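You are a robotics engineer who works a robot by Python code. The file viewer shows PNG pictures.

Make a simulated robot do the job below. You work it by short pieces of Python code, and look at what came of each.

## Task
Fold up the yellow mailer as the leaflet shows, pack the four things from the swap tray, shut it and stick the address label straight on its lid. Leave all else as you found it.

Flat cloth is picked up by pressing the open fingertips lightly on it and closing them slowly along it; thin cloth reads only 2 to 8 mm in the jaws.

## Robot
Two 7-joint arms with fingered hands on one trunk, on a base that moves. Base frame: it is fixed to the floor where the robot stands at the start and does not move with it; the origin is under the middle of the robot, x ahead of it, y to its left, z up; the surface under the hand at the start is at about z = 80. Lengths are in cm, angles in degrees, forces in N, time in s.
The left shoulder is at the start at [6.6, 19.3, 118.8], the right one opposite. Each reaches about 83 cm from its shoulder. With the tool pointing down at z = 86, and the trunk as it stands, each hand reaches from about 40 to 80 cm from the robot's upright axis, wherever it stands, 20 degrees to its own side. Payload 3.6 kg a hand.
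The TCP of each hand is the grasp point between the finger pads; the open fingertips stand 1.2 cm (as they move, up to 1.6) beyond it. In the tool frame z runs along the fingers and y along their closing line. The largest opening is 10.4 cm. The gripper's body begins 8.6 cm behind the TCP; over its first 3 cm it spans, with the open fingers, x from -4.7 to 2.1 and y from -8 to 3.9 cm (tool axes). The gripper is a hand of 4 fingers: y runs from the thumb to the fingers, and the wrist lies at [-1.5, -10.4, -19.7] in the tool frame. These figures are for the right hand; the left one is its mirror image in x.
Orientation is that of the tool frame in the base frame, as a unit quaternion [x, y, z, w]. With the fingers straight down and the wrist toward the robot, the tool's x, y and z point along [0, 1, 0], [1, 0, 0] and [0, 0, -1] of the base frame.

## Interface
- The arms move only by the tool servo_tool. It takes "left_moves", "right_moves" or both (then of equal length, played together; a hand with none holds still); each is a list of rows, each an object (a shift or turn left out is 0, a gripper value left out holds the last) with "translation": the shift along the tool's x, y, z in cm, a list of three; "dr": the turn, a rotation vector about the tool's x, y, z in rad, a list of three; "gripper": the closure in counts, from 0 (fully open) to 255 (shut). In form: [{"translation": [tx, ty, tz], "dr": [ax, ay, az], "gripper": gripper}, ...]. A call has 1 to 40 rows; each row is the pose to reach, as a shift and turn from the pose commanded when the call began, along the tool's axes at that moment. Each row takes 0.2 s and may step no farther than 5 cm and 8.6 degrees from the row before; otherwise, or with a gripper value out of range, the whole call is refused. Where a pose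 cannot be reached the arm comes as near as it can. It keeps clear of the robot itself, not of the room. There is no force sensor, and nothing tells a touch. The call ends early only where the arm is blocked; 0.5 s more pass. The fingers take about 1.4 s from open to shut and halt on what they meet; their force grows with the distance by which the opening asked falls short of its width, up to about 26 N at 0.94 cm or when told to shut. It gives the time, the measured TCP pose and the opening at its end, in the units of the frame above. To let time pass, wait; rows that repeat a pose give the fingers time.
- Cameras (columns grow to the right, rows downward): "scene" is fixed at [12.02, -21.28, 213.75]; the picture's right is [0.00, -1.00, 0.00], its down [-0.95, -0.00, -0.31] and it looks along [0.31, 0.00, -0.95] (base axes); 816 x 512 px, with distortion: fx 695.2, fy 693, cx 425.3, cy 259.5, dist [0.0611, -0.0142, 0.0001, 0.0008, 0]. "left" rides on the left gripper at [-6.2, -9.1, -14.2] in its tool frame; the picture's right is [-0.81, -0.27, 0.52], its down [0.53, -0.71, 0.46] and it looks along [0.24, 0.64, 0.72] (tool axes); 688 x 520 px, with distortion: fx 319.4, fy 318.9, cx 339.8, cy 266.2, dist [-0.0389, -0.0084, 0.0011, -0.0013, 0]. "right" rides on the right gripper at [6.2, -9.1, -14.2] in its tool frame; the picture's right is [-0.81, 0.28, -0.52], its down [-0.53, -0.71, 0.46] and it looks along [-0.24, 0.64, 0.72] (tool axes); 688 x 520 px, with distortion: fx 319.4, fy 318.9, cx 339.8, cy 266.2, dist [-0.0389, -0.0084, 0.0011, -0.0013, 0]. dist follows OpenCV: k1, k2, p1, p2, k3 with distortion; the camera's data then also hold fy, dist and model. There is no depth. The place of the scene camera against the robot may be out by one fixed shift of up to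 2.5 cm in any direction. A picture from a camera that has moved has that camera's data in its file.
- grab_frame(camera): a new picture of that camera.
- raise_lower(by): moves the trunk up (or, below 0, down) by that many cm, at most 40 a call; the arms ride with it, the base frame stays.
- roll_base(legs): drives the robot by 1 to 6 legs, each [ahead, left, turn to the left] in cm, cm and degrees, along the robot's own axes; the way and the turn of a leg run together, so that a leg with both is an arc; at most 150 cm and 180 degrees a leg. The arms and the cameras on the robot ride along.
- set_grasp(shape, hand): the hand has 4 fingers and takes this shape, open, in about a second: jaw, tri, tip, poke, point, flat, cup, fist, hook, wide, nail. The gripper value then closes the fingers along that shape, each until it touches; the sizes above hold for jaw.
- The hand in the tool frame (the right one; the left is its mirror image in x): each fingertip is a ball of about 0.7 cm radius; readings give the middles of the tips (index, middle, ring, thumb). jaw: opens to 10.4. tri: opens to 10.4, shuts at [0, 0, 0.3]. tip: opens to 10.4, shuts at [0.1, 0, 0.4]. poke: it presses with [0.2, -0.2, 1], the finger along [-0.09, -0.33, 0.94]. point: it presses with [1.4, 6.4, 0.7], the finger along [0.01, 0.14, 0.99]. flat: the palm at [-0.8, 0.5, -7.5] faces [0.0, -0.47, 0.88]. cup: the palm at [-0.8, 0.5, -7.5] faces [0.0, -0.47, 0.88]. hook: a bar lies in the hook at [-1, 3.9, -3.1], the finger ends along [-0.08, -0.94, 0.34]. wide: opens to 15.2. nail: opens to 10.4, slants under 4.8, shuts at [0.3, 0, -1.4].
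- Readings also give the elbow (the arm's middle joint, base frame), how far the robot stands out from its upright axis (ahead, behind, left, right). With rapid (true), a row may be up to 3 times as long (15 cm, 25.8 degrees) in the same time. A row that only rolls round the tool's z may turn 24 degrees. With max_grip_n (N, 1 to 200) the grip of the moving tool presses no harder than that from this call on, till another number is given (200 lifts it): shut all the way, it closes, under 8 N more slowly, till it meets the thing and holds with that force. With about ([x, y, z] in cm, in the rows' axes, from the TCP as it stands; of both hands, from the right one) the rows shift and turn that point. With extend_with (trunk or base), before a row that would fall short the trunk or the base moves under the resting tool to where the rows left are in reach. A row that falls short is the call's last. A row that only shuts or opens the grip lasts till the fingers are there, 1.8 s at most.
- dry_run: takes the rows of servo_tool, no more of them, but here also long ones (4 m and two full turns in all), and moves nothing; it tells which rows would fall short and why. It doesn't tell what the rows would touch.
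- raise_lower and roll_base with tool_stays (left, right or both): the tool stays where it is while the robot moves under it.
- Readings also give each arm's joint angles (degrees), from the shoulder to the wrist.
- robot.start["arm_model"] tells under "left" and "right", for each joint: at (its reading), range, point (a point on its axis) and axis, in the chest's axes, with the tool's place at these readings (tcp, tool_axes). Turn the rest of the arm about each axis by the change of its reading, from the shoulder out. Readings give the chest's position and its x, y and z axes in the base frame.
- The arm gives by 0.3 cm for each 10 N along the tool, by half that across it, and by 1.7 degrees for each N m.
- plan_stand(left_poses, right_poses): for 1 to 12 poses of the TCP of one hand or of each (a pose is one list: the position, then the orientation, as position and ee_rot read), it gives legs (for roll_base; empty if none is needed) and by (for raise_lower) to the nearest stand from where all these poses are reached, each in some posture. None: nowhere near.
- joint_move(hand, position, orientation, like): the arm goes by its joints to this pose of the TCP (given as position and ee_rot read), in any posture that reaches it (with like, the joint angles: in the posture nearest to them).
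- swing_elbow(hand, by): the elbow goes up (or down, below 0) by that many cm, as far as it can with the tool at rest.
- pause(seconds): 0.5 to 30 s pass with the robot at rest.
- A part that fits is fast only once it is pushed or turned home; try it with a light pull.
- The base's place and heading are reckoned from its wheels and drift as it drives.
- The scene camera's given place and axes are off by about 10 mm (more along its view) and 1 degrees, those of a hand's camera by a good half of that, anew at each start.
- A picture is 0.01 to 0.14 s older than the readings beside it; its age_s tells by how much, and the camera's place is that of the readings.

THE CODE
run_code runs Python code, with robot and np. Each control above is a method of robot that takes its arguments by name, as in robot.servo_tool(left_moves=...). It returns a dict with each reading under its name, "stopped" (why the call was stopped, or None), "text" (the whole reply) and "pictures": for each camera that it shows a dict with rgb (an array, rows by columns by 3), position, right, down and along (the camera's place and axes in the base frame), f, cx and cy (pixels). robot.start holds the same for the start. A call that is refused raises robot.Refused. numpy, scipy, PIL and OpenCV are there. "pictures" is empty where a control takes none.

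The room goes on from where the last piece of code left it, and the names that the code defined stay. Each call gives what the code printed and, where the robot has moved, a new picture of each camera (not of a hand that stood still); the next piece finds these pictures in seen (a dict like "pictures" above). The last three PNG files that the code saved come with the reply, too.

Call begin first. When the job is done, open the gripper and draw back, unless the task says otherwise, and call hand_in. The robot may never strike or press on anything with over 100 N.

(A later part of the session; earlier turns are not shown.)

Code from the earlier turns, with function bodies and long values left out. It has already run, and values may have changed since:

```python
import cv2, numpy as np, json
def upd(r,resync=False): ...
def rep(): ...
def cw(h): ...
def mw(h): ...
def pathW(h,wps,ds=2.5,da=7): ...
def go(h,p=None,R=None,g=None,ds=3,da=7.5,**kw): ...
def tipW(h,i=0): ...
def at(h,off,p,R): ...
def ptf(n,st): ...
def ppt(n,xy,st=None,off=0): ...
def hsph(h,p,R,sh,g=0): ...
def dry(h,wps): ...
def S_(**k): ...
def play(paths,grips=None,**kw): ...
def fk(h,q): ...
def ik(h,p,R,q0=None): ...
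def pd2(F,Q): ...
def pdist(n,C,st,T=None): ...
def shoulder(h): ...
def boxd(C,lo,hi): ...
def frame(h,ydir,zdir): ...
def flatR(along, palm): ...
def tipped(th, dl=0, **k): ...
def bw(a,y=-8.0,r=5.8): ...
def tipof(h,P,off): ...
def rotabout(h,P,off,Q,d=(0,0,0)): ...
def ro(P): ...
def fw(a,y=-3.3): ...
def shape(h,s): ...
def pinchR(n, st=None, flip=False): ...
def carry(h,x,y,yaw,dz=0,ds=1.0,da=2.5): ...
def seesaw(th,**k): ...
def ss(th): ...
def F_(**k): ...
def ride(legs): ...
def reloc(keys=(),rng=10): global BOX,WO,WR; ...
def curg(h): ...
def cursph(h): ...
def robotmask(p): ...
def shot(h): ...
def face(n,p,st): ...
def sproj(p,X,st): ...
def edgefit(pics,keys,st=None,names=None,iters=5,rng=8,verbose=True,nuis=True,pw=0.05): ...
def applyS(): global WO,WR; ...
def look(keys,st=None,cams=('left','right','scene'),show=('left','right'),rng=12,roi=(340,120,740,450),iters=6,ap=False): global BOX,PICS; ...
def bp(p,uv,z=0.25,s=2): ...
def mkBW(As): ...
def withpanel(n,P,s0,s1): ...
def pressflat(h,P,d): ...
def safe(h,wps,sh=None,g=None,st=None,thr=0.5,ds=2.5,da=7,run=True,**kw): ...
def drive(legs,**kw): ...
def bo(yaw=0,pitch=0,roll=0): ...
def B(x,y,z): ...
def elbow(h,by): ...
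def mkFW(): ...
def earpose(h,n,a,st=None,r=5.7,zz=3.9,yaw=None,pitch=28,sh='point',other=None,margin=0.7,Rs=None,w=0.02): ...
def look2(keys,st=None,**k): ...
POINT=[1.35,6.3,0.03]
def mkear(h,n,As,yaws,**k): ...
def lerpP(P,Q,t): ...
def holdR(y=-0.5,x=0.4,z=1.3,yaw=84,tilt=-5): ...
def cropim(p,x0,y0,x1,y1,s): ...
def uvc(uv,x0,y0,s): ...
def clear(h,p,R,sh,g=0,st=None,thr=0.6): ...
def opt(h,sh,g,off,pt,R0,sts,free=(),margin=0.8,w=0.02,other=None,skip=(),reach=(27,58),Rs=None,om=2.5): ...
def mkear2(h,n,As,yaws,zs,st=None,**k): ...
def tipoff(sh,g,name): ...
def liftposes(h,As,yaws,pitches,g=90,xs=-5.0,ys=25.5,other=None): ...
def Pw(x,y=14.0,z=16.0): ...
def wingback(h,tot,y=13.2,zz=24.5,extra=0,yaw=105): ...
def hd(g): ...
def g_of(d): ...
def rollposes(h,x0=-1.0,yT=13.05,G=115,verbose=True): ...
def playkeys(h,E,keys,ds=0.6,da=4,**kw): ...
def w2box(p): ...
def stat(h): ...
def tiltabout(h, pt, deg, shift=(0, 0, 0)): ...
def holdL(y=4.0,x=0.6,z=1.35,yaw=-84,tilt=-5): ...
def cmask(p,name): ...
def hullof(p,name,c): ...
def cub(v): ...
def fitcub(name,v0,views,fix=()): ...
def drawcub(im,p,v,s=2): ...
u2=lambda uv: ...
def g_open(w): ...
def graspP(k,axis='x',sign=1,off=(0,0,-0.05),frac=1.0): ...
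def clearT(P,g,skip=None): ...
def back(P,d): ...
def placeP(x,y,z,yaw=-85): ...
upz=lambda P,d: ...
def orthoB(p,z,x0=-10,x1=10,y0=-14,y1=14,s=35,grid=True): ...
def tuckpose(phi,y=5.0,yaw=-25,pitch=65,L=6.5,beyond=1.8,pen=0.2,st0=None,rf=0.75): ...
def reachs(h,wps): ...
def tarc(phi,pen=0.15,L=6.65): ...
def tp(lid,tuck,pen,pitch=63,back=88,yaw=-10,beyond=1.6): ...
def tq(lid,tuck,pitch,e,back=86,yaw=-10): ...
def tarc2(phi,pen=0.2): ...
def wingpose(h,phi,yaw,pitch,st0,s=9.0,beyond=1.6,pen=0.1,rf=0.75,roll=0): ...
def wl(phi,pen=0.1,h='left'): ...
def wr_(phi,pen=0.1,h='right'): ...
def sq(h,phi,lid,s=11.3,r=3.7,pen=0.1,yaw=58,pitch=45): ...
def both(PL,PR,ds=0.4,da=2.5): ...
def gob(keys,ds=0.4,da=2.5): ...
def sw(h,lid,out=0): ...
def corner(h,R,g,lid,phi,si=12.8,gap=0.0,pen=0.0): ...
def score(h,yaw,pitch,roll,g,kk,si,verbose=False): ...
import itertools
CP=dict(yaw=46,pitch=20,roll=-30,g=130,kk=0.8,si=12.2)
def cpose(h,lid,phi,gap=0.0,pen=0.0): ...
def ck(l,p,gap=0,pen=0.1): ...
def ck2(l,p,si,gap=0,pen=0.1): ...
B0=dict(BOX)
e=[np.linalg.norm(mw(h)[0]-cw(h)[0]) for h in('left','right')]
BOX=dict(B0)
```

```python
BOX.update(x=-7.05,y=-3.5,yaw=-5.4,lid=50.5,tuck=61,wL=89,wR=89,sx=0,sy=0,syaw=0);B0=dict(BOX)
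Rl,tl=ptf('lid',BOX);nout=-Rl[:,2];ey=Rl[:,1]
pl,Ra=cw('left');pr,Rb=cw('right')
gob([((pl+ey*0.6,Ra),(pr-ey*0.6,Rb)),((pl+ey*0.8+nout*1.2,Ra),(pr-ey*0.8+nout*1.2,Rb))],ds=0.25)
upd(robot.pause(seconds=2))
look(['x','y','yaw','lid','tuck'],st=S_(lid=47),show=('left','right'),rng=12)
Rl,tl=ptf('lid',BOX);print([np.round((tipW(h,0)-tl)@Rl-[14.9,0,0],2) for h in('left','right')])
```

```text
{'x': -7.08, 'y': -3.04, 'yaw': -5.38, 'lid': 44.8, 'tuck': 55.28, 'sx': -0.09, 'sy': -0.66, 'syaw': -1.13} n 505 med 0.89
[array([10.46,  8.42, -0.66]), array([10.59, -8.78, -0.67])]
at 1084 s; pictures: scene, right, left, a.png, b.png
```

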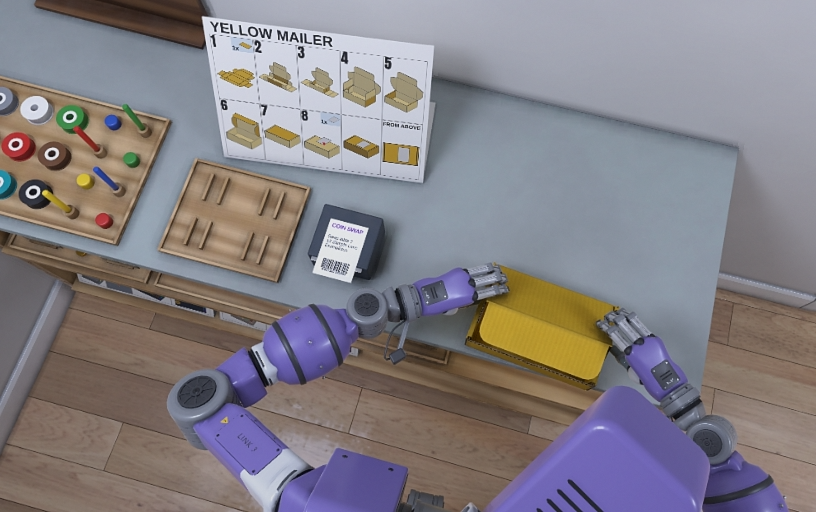

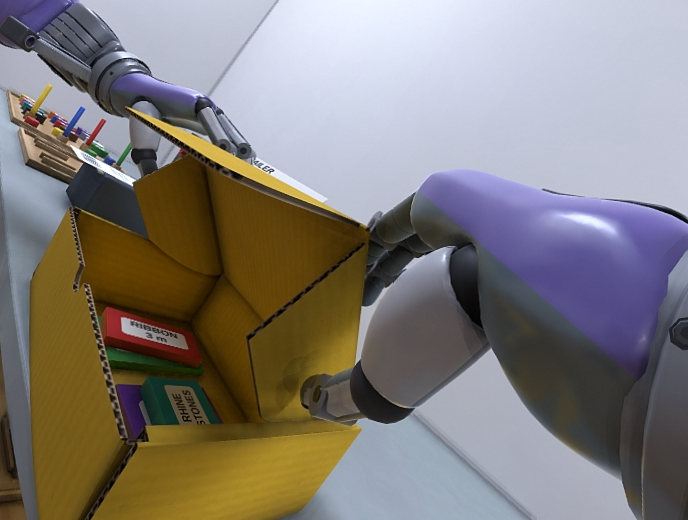

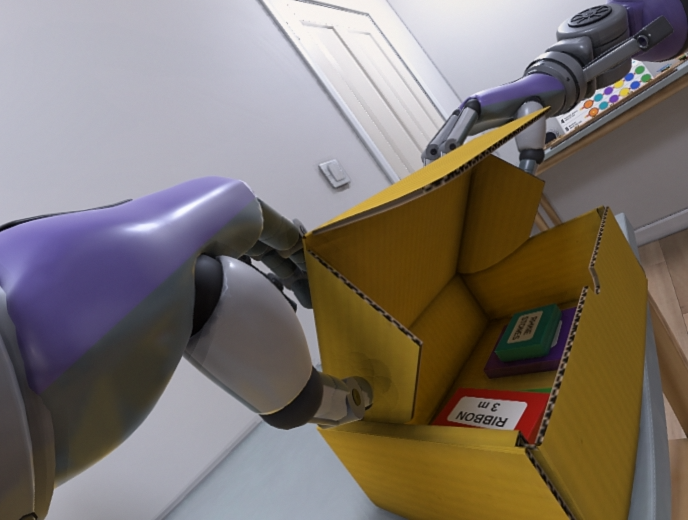

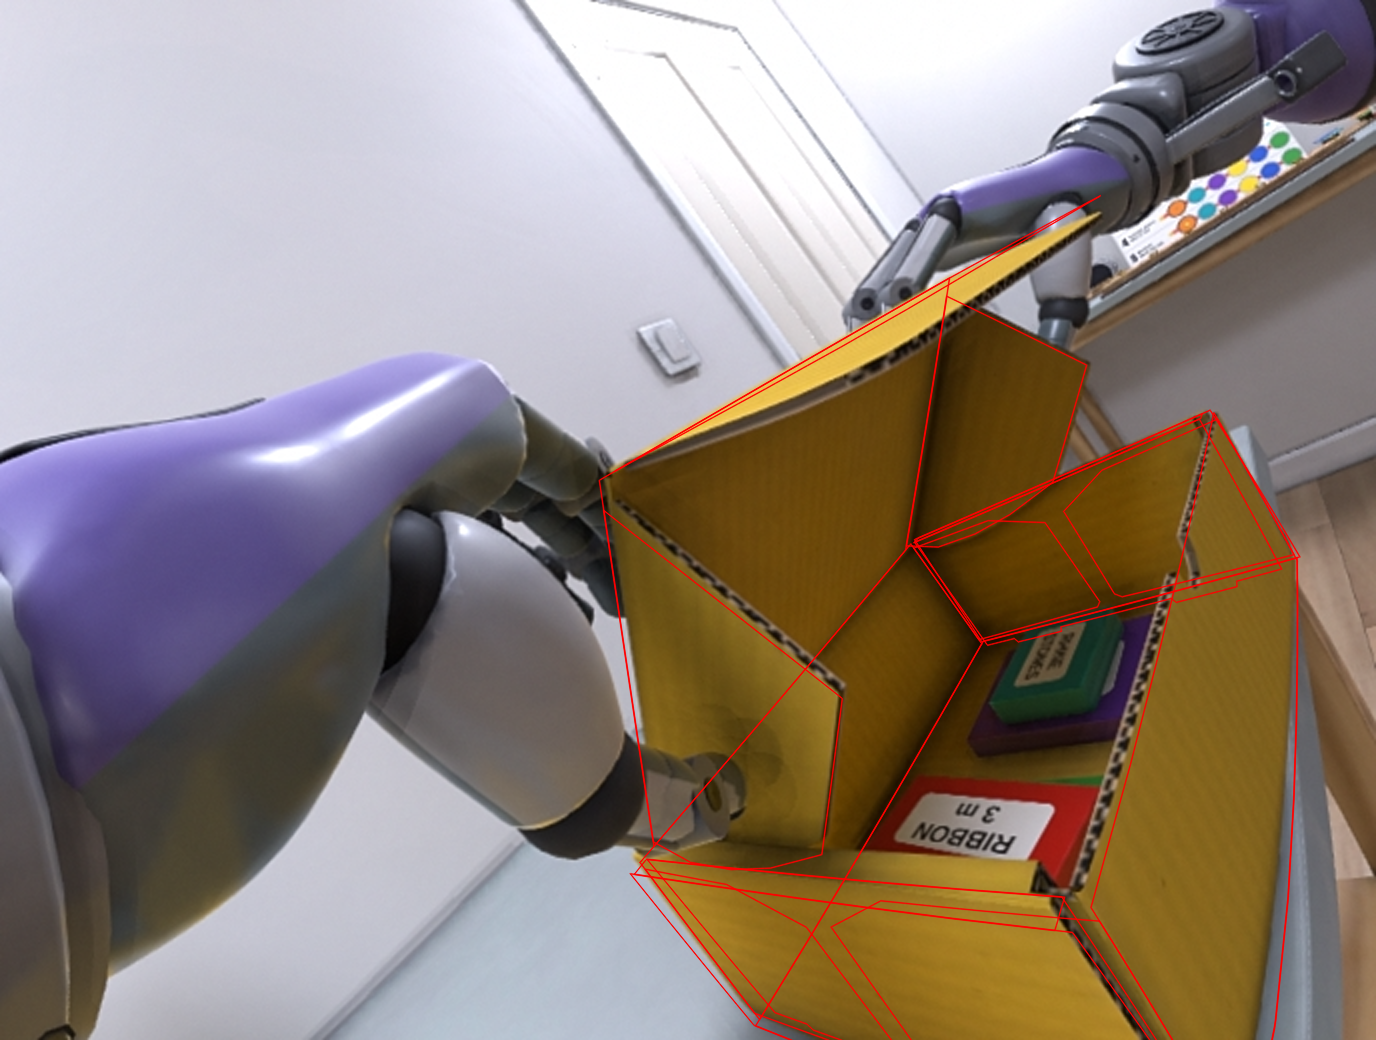

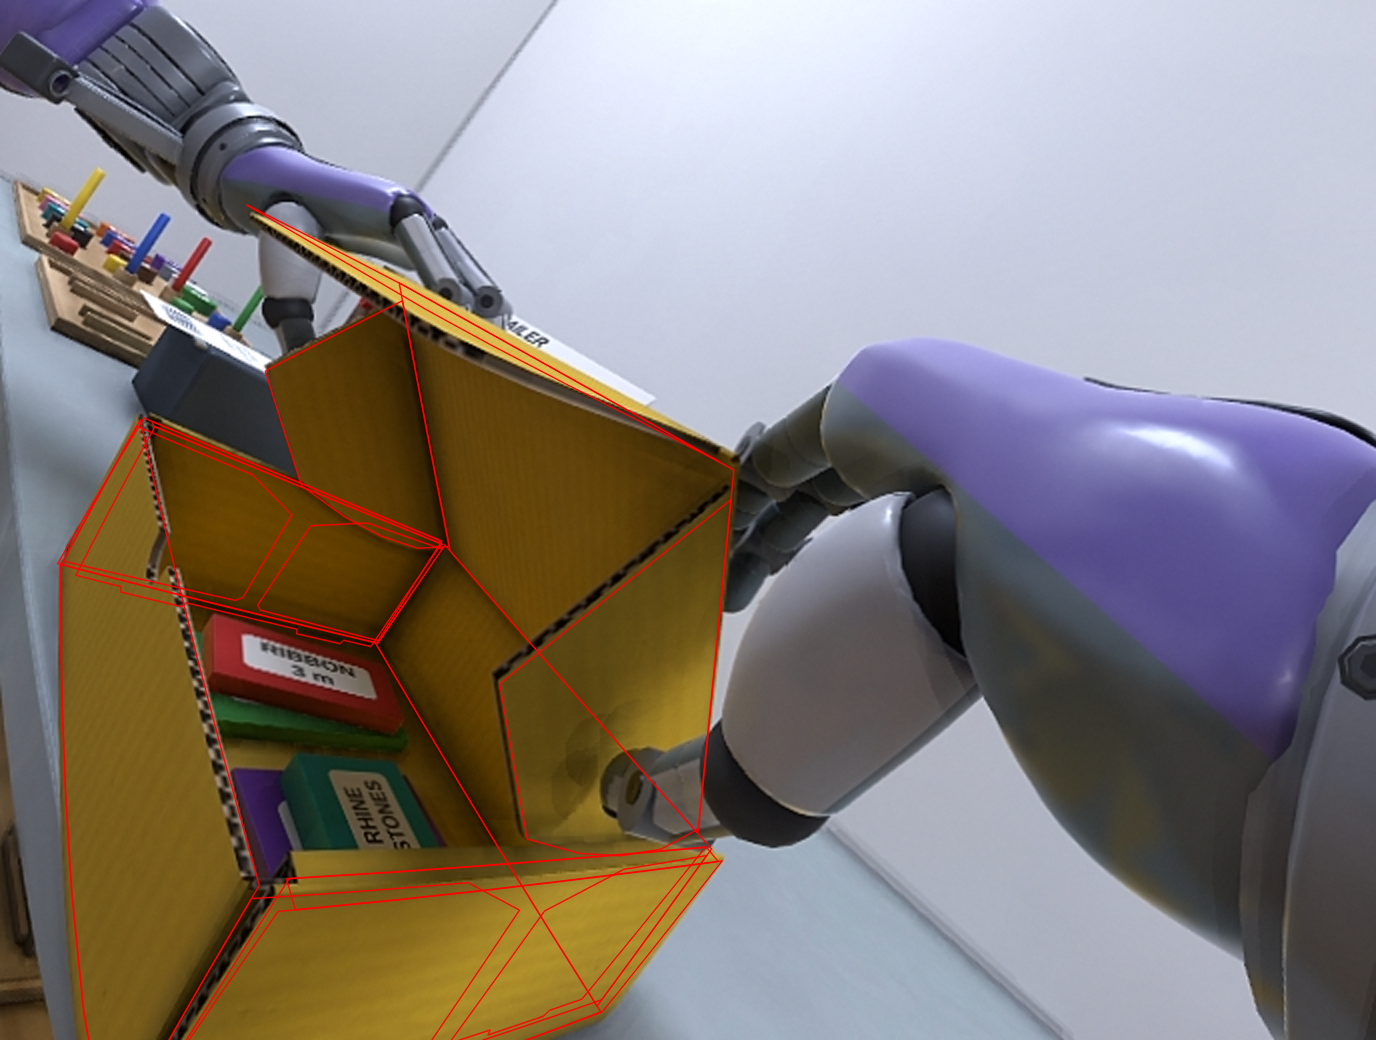

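```python
BOX.update(x=-7.07,y=-3.4,yaw=-5.6,lid=44.5,tuck=60,wL=88.5,wR=88.5,sx=0,sy=0,syaw=0);B0=dict(BOX)
def lidp(lid,a=6.8,y=-1.5,yaw=80,pitch=10,gap=0.0,h='right'):
    st=S_(lid=lid)
    return at(h,POINT,ppt('lid',(14.9+a,y),st,-0.82-gap),bo(yaw,pitch))
def tuckp(lid,phi,R,r=4.5,y=0.5,gap=0.0):
    st=S_(lid=lid,tuck=phi)
    return at('left',POINT,ppt('tuck',(29.9+r,y),st,-0.82-gap),R),st
for l in (44,55,70,90):
    P=lidp(l);n1,C1,r1=hsph('right',*P,'point');n2,C2,r2=cursph('left')
    print(l,clear('right',*P,'point',0,S_(lid=l),thr=1.5),round((np.linalg.norm(C1[:,None]-C2[None],axis=2)-r1[:,None]-r2[None]).min(),1),np.round(C1[n1.index('wrist')]))
print(dry('right',[lidp(l) for l in (44,55,70,90)]))
res=[]
KEYS=[(54,60),(55,80),(56,95),(57,106),(67,106)]
for yaw,pitch,roll in itertools.product((-20,-30,-40,-50,-60,-75),(10,25,40,55),(-40,-20,0,20,40)):
    R=bo(yaw,pitch,roll);cl=9;rc=99;hd=99
    for l,ph in KEYS:
        P,st=tuckp(l,ph,R);n1,C1,r1=hsph('left',*P,'point');n1=np.array(n1)
        d=np.min([pdist(k,C1,st) for k in('lid','tuck','wL','front','spL','sideL')]+[boxd(C1,[-15.1,-35.3,-100],[100,200,0])],0)-r1
        near=np.linalg.norm(C1-C1[n1=='idxT'],axis=1);m=near>1.0
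        cl=min(cl,(d/np.minimum(1,near/4+1e-6))[m].min());rc=min(rc,np.linalg.norm(C1[n1=='wrist'][0]-shoulder('left')))
        _,C2,r2=hsph('right',*lidp(l),'point');hd=min(hd,(np.linalg.norm(C1[:,None]-C2[None],axis=2)-r1[:,None]-r2[None]).min())
    if cl>0.7: res.append((round(rc,1),round(cl,1),round(hd,1),yaw,pitch,roll))
for r_ in sorted(res,reverse=True)[:16]: print([float(x) for x in r_])
```

```text
44 ['lid:idxT 0.0', 'wR:thb 1.2'] 9.6 [ -6. -25.  29.]
55 ['lid:idxT -0.0'] 9.6 [ -7. -25.  29.]
70 ['lid:idxT -0.0'] 9.8 [ -8. -25.  27.]
90 ['lid:idxT -0.0'] 10.7 [ -9. -25.  25.]
['every row is in reach']
[29.2, 0.9, 8.2, -20.0, 55.0, -40.0]
[26.8, 0.9, 8.2, -20.0, 55.0, 20.0]
[26.4, 0.7, 8.2, -30.0, 55.0, 40.0]
[25.7, 1.2, 8.2, -20.0, 55.0, 40.0]
[23.7, 2.0, 8.2, -20.0, 10.0, 40.0]
[23.3, 0.9, 8.2, -40.0, 40.0, 20.0]
[22.5, 1.2, 8.2, -40.0, 40.0, 40.0]
[22.1, 1.0, 8.2, -20.0, 40.0, 0.0]
[22.0, 1.9, 8.2, -20.0, 40.0, 40.0]
[21.9, 1.4, 8.2, -30.0, 40.0, 20.0]
[21.8, 2.0, 8.2, -20.0, 40.0, 20.0]
[21.6, 1.7, 8.2, -30.0, 40.0, 40.0]
[21.3, 2.5, 8.2, -20.0, 25.0, 40.0]
[21.1, 2.3, 8.2, -30.0, 10.0, 40.0]
[20.6, 1.7, 8.2, -20.0, 10.0, 20.0]
[20.3, 0.8, 8.2, -20.0, 10.0, -20.0]
at 1084 s; pictures: scene
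```

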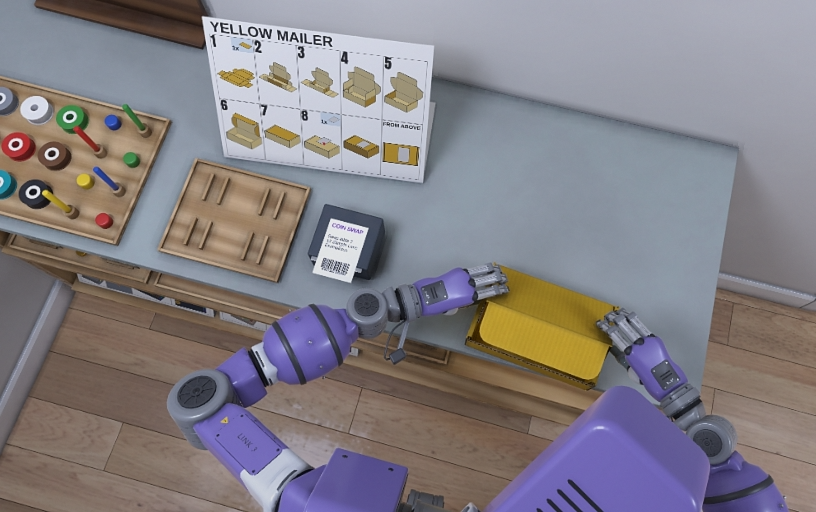

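```python
b4={h:mw(h) for h in('left','right')}
drive([[-10,0,0]],tool_stays='both')
for h in b4:
    print(h,np.round(mw(h)[0]-b4[h][0],2),np.round(cw(h)[0]-b4[h][0],2))
rep()
look(['x','y','yaw','lid'],show=('left','right','scene'),rng=12)
```

```text
[] chestW [-59.9   -0.91  38.72] heading -0.2
left [0.37 0.02 0.02] [0.37 0.02 0.02]
right [ 0.31 -0.12 -0.09] [ 0.31 -0.12 -0.09]
left pW [-5.84  7.7  13.48] err [0. 0. 0.] ang 0.0 w 5.15 q [ 75.  51. -64.  90. -23.  22.  84.] elbW [-41.  41.  24.]
right pW [ -7.93 -14.37  13.28] err [0. 0. 0.] ang 0.0 w 5.14 q [ 45.  45. -24. 101. 107. -26. -60.] elbW [-49. -41.  17.]
{'x': -7.22, 'y': -2.88, 'yaw': -5.23, 'lid': 43.53, 'sx': -0.04, 'sy': -0.83, 'syaw': -1.15} n 528 med 0.88
at 1086 s; pictures: scene, a.png, b.png, c.png
```

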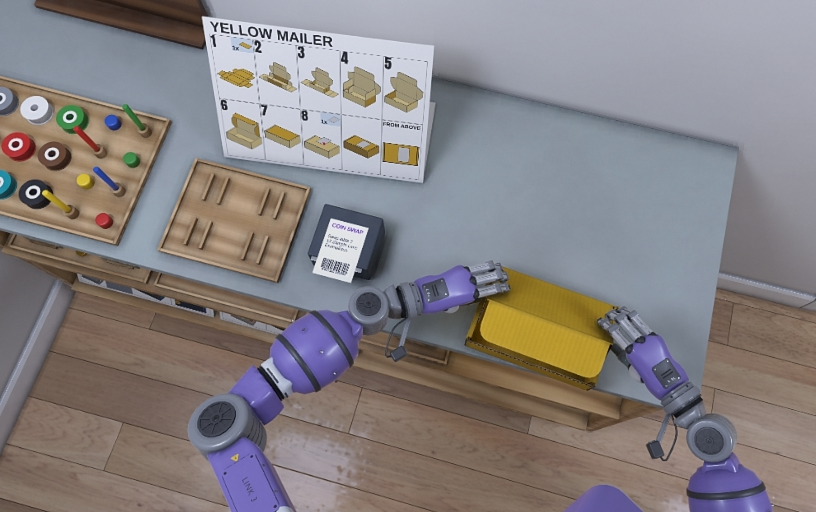

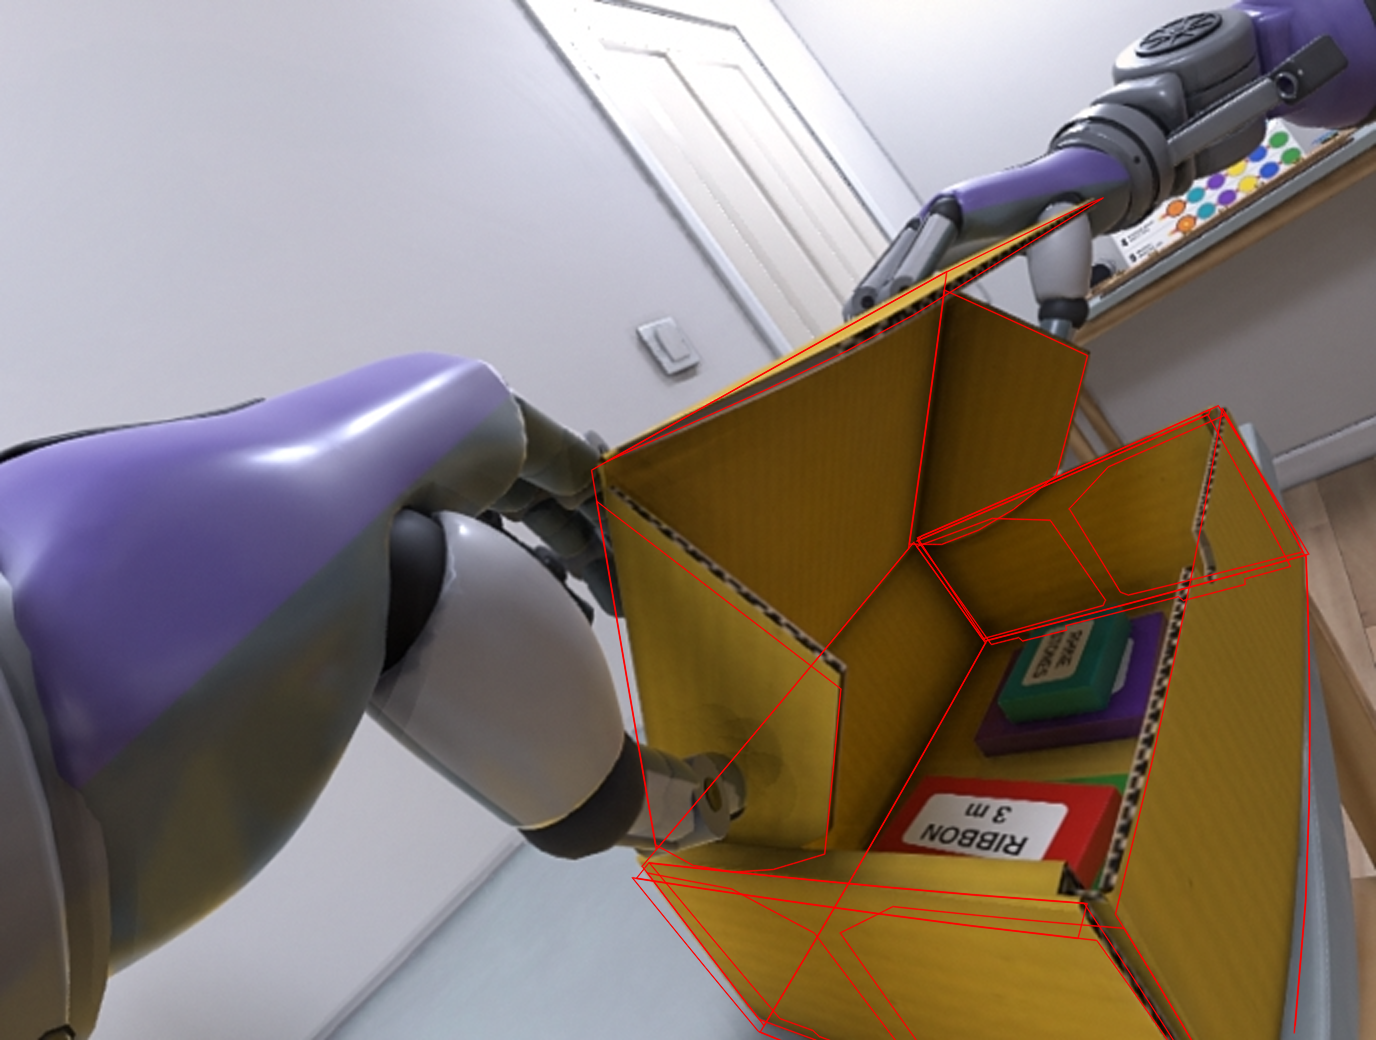

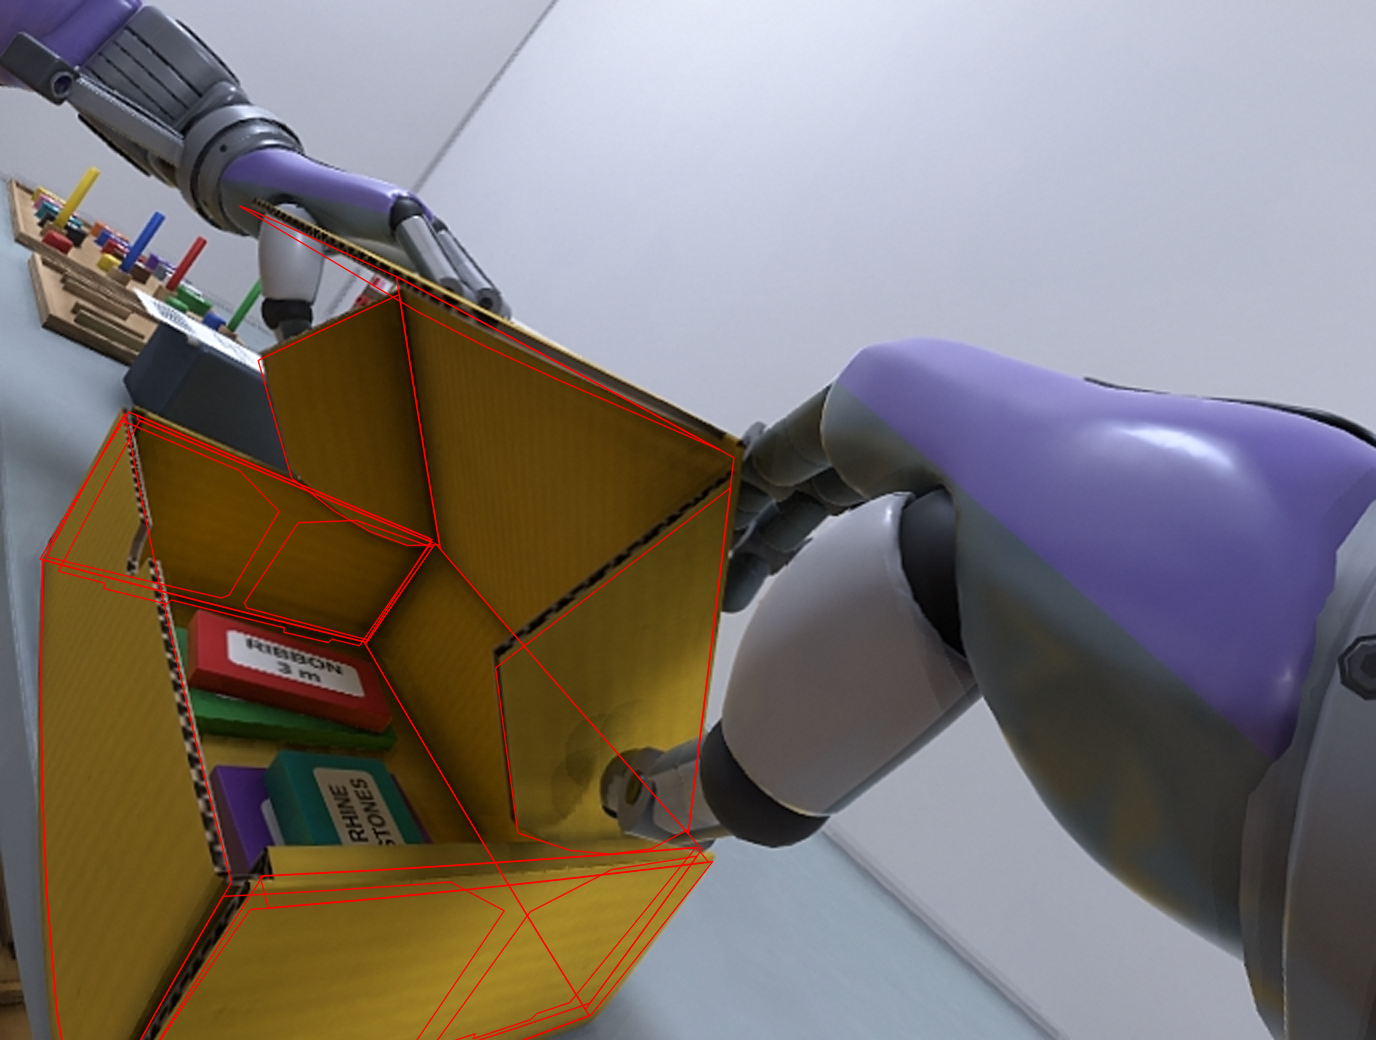

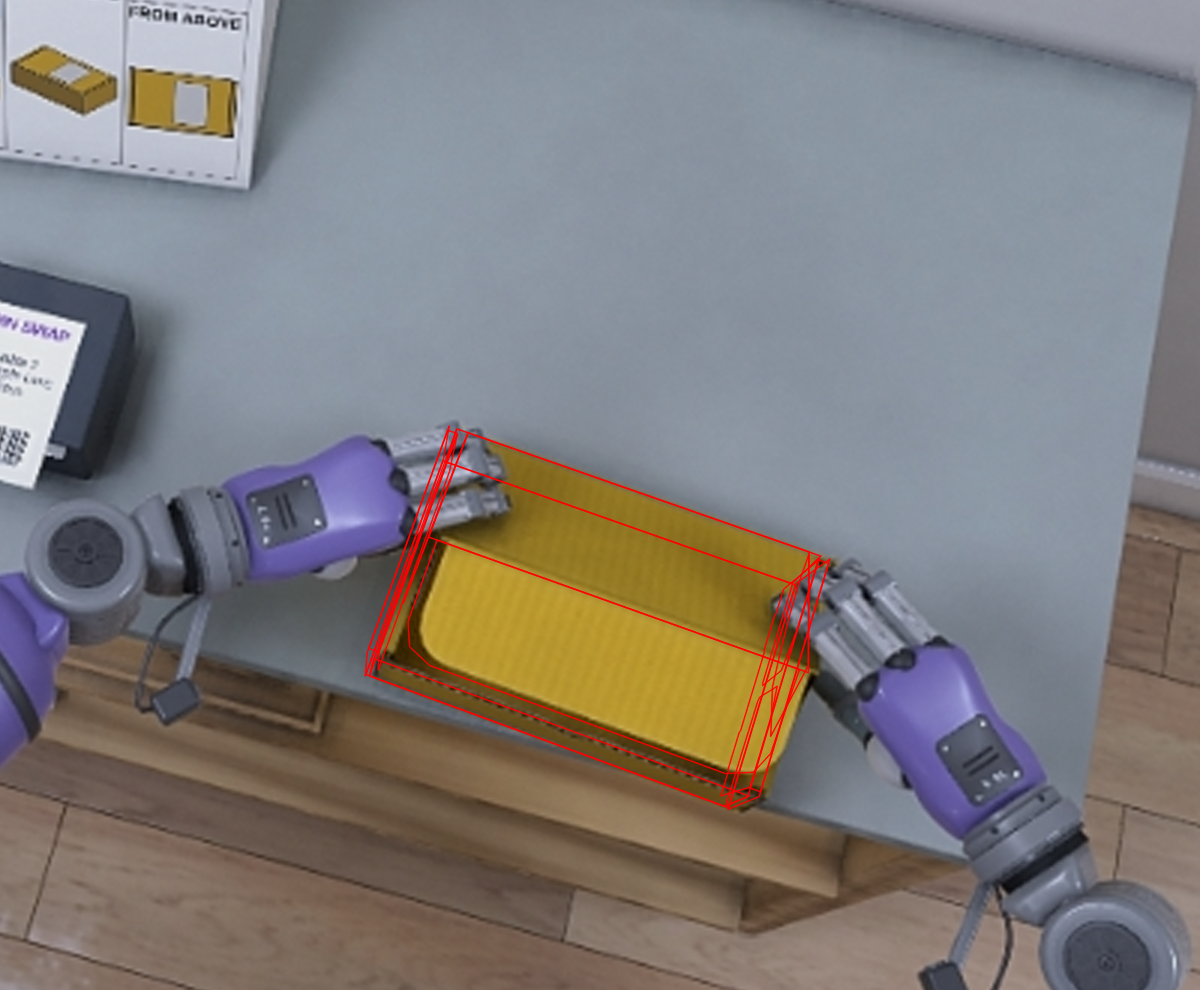

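```python
BOX.update(x=-7.2,y=-3.55,yaw=-5.9,lid=43,sx=0,sy=0,syaw=0);B0=dict(BOX)
Rl,tl=ptf('lid',BOX);nout=-Rl[:,2];ey=Rl[:,1]
pr,Rb=cw('right')
go('right',pr+nout*1.0-ey*0.5,Rb,ds=0.4)
go('right',pr+nout*1.5-ey*7+[0,0,3],Rb,ds=1.5)
print(clear('right',*mw('right'),'jaw',0,thr=2),clear('right',*mw('right'),'point',0,thr=2))
P=lidp(43,gap=1.5)
safe('right',[(P[0]+[1.5,-9,6],P[1])])
shape('right','point')
safe('right',[(P[0]+[1,0,2],P[1]),P])
look(['x','y','yaw','lid','tuck'],show=('left','right','scene'),rng=10)
```

```text
[] []
{'x': -7.36, 'y': -3.12, 'yaw': -5.15, 'lid': 42.66, 'tuck': 60.98, 'sx': 0.01, 'sy': -0.7, 'syaw': -1.85} n 598 med 0.9
at 1094 s; pictures: scene, right, a.png, b.png, c.png
```

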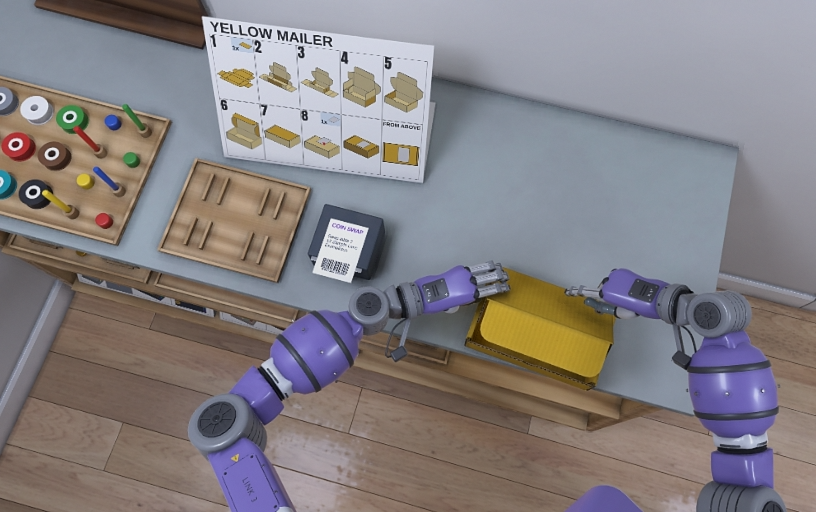

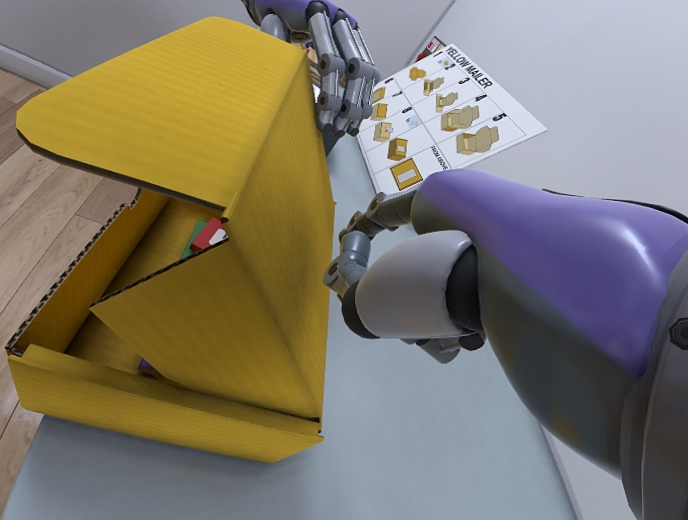

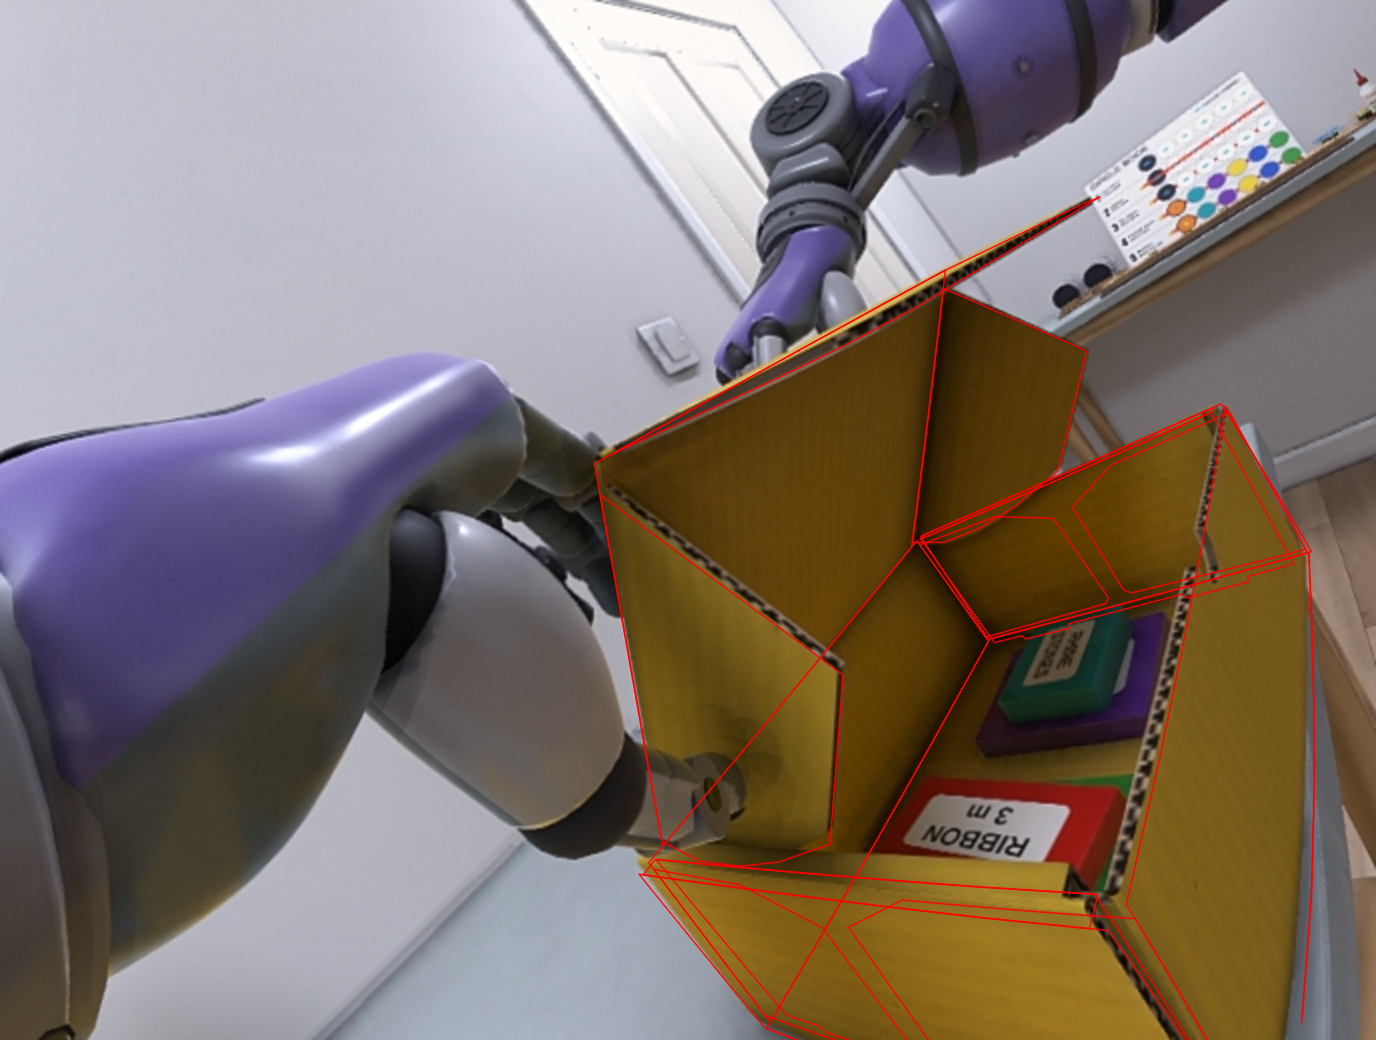

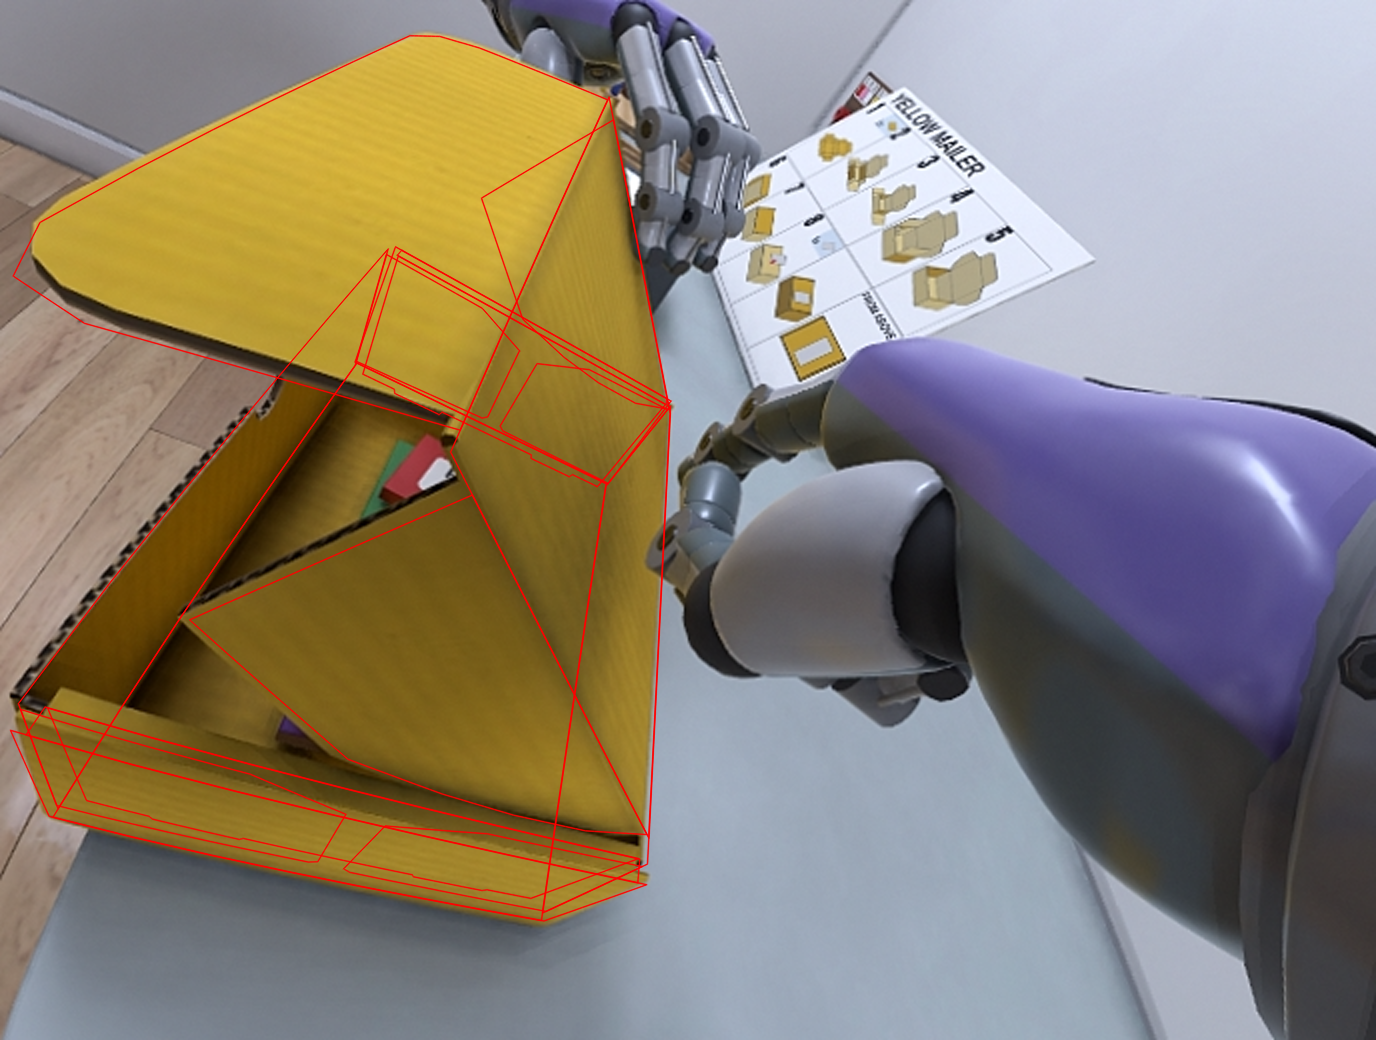

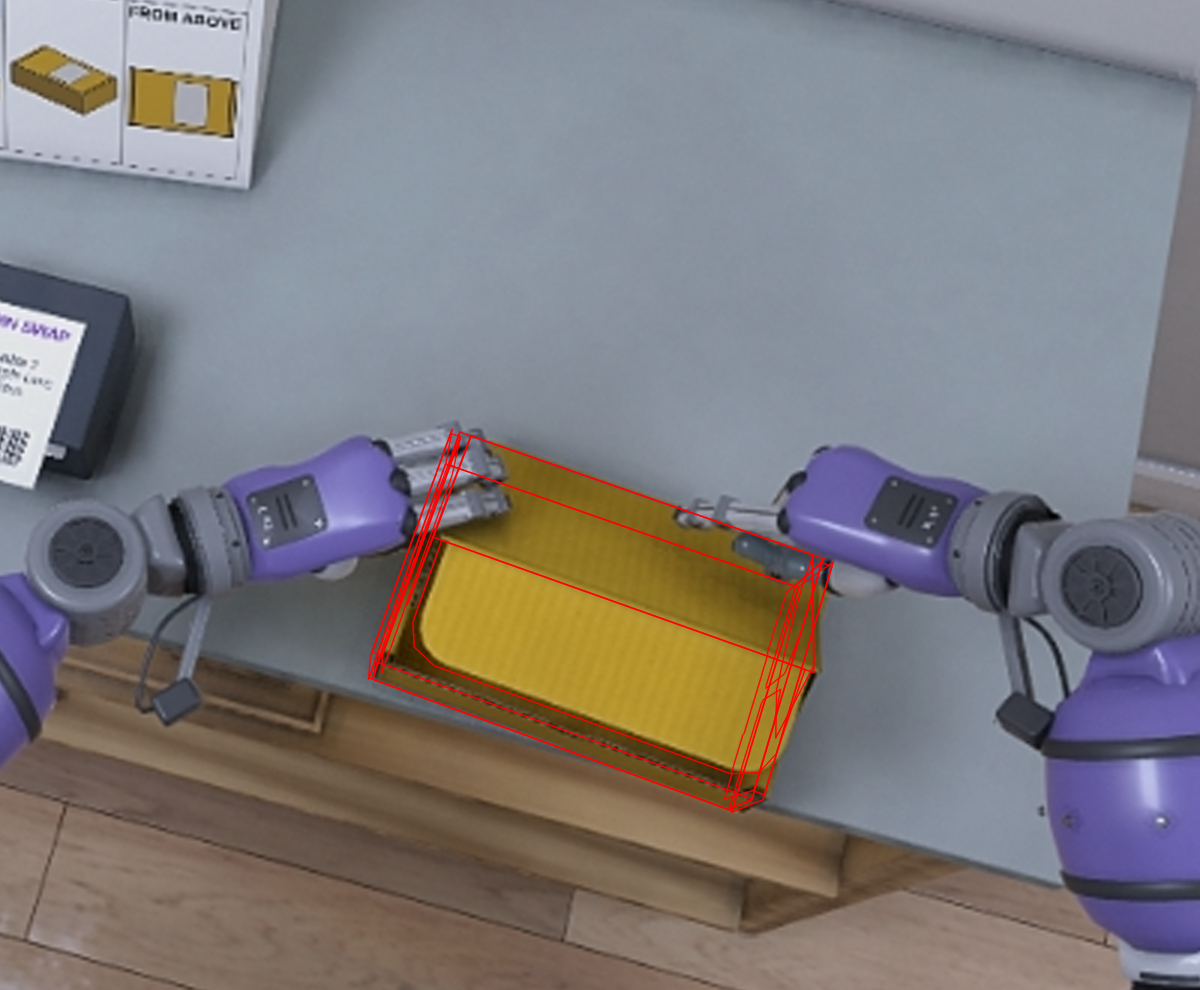

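```python
BOX.update(x=-7.3,y=-3.5,yaw=-5.9,lid=42.6,sx=0,sy=0,syaw=0);B0=dict(BOX)
go('right',*lidp(42.6,a=8.8,gap=0.8),ds=0.6)
play({'right':pathW('right',[lidp(42.6,a=8.6,gap=0),lidp(48,a=7.8),lidp(54,a=7.0)],0.25,3)})
stat('right')
look(['x','y','yaw','lid','tuck'],st=S_(lid=53),show=('left','right','scene'),rng=10)
```

```text
w  errbox [0.06 0.12 0.25] rot [ 0.6 -0.2  0.1] idx [ 2.61 -1.39 12.74] mid [ 3.6  -9.66 16.83] thb [ 1.64 -5.05 14.54]
{'x': -7.28, 'y': -3.01, 'yaw': -5.36, 'lid': 50.71, 'tuck': 60.0, 'sx': -0.12, 'sy': -0.67, 'syaw': -1.04} n 613 med 0.8
at 1099 s; pictures: scene, right, a.png, b.png, c.png
```

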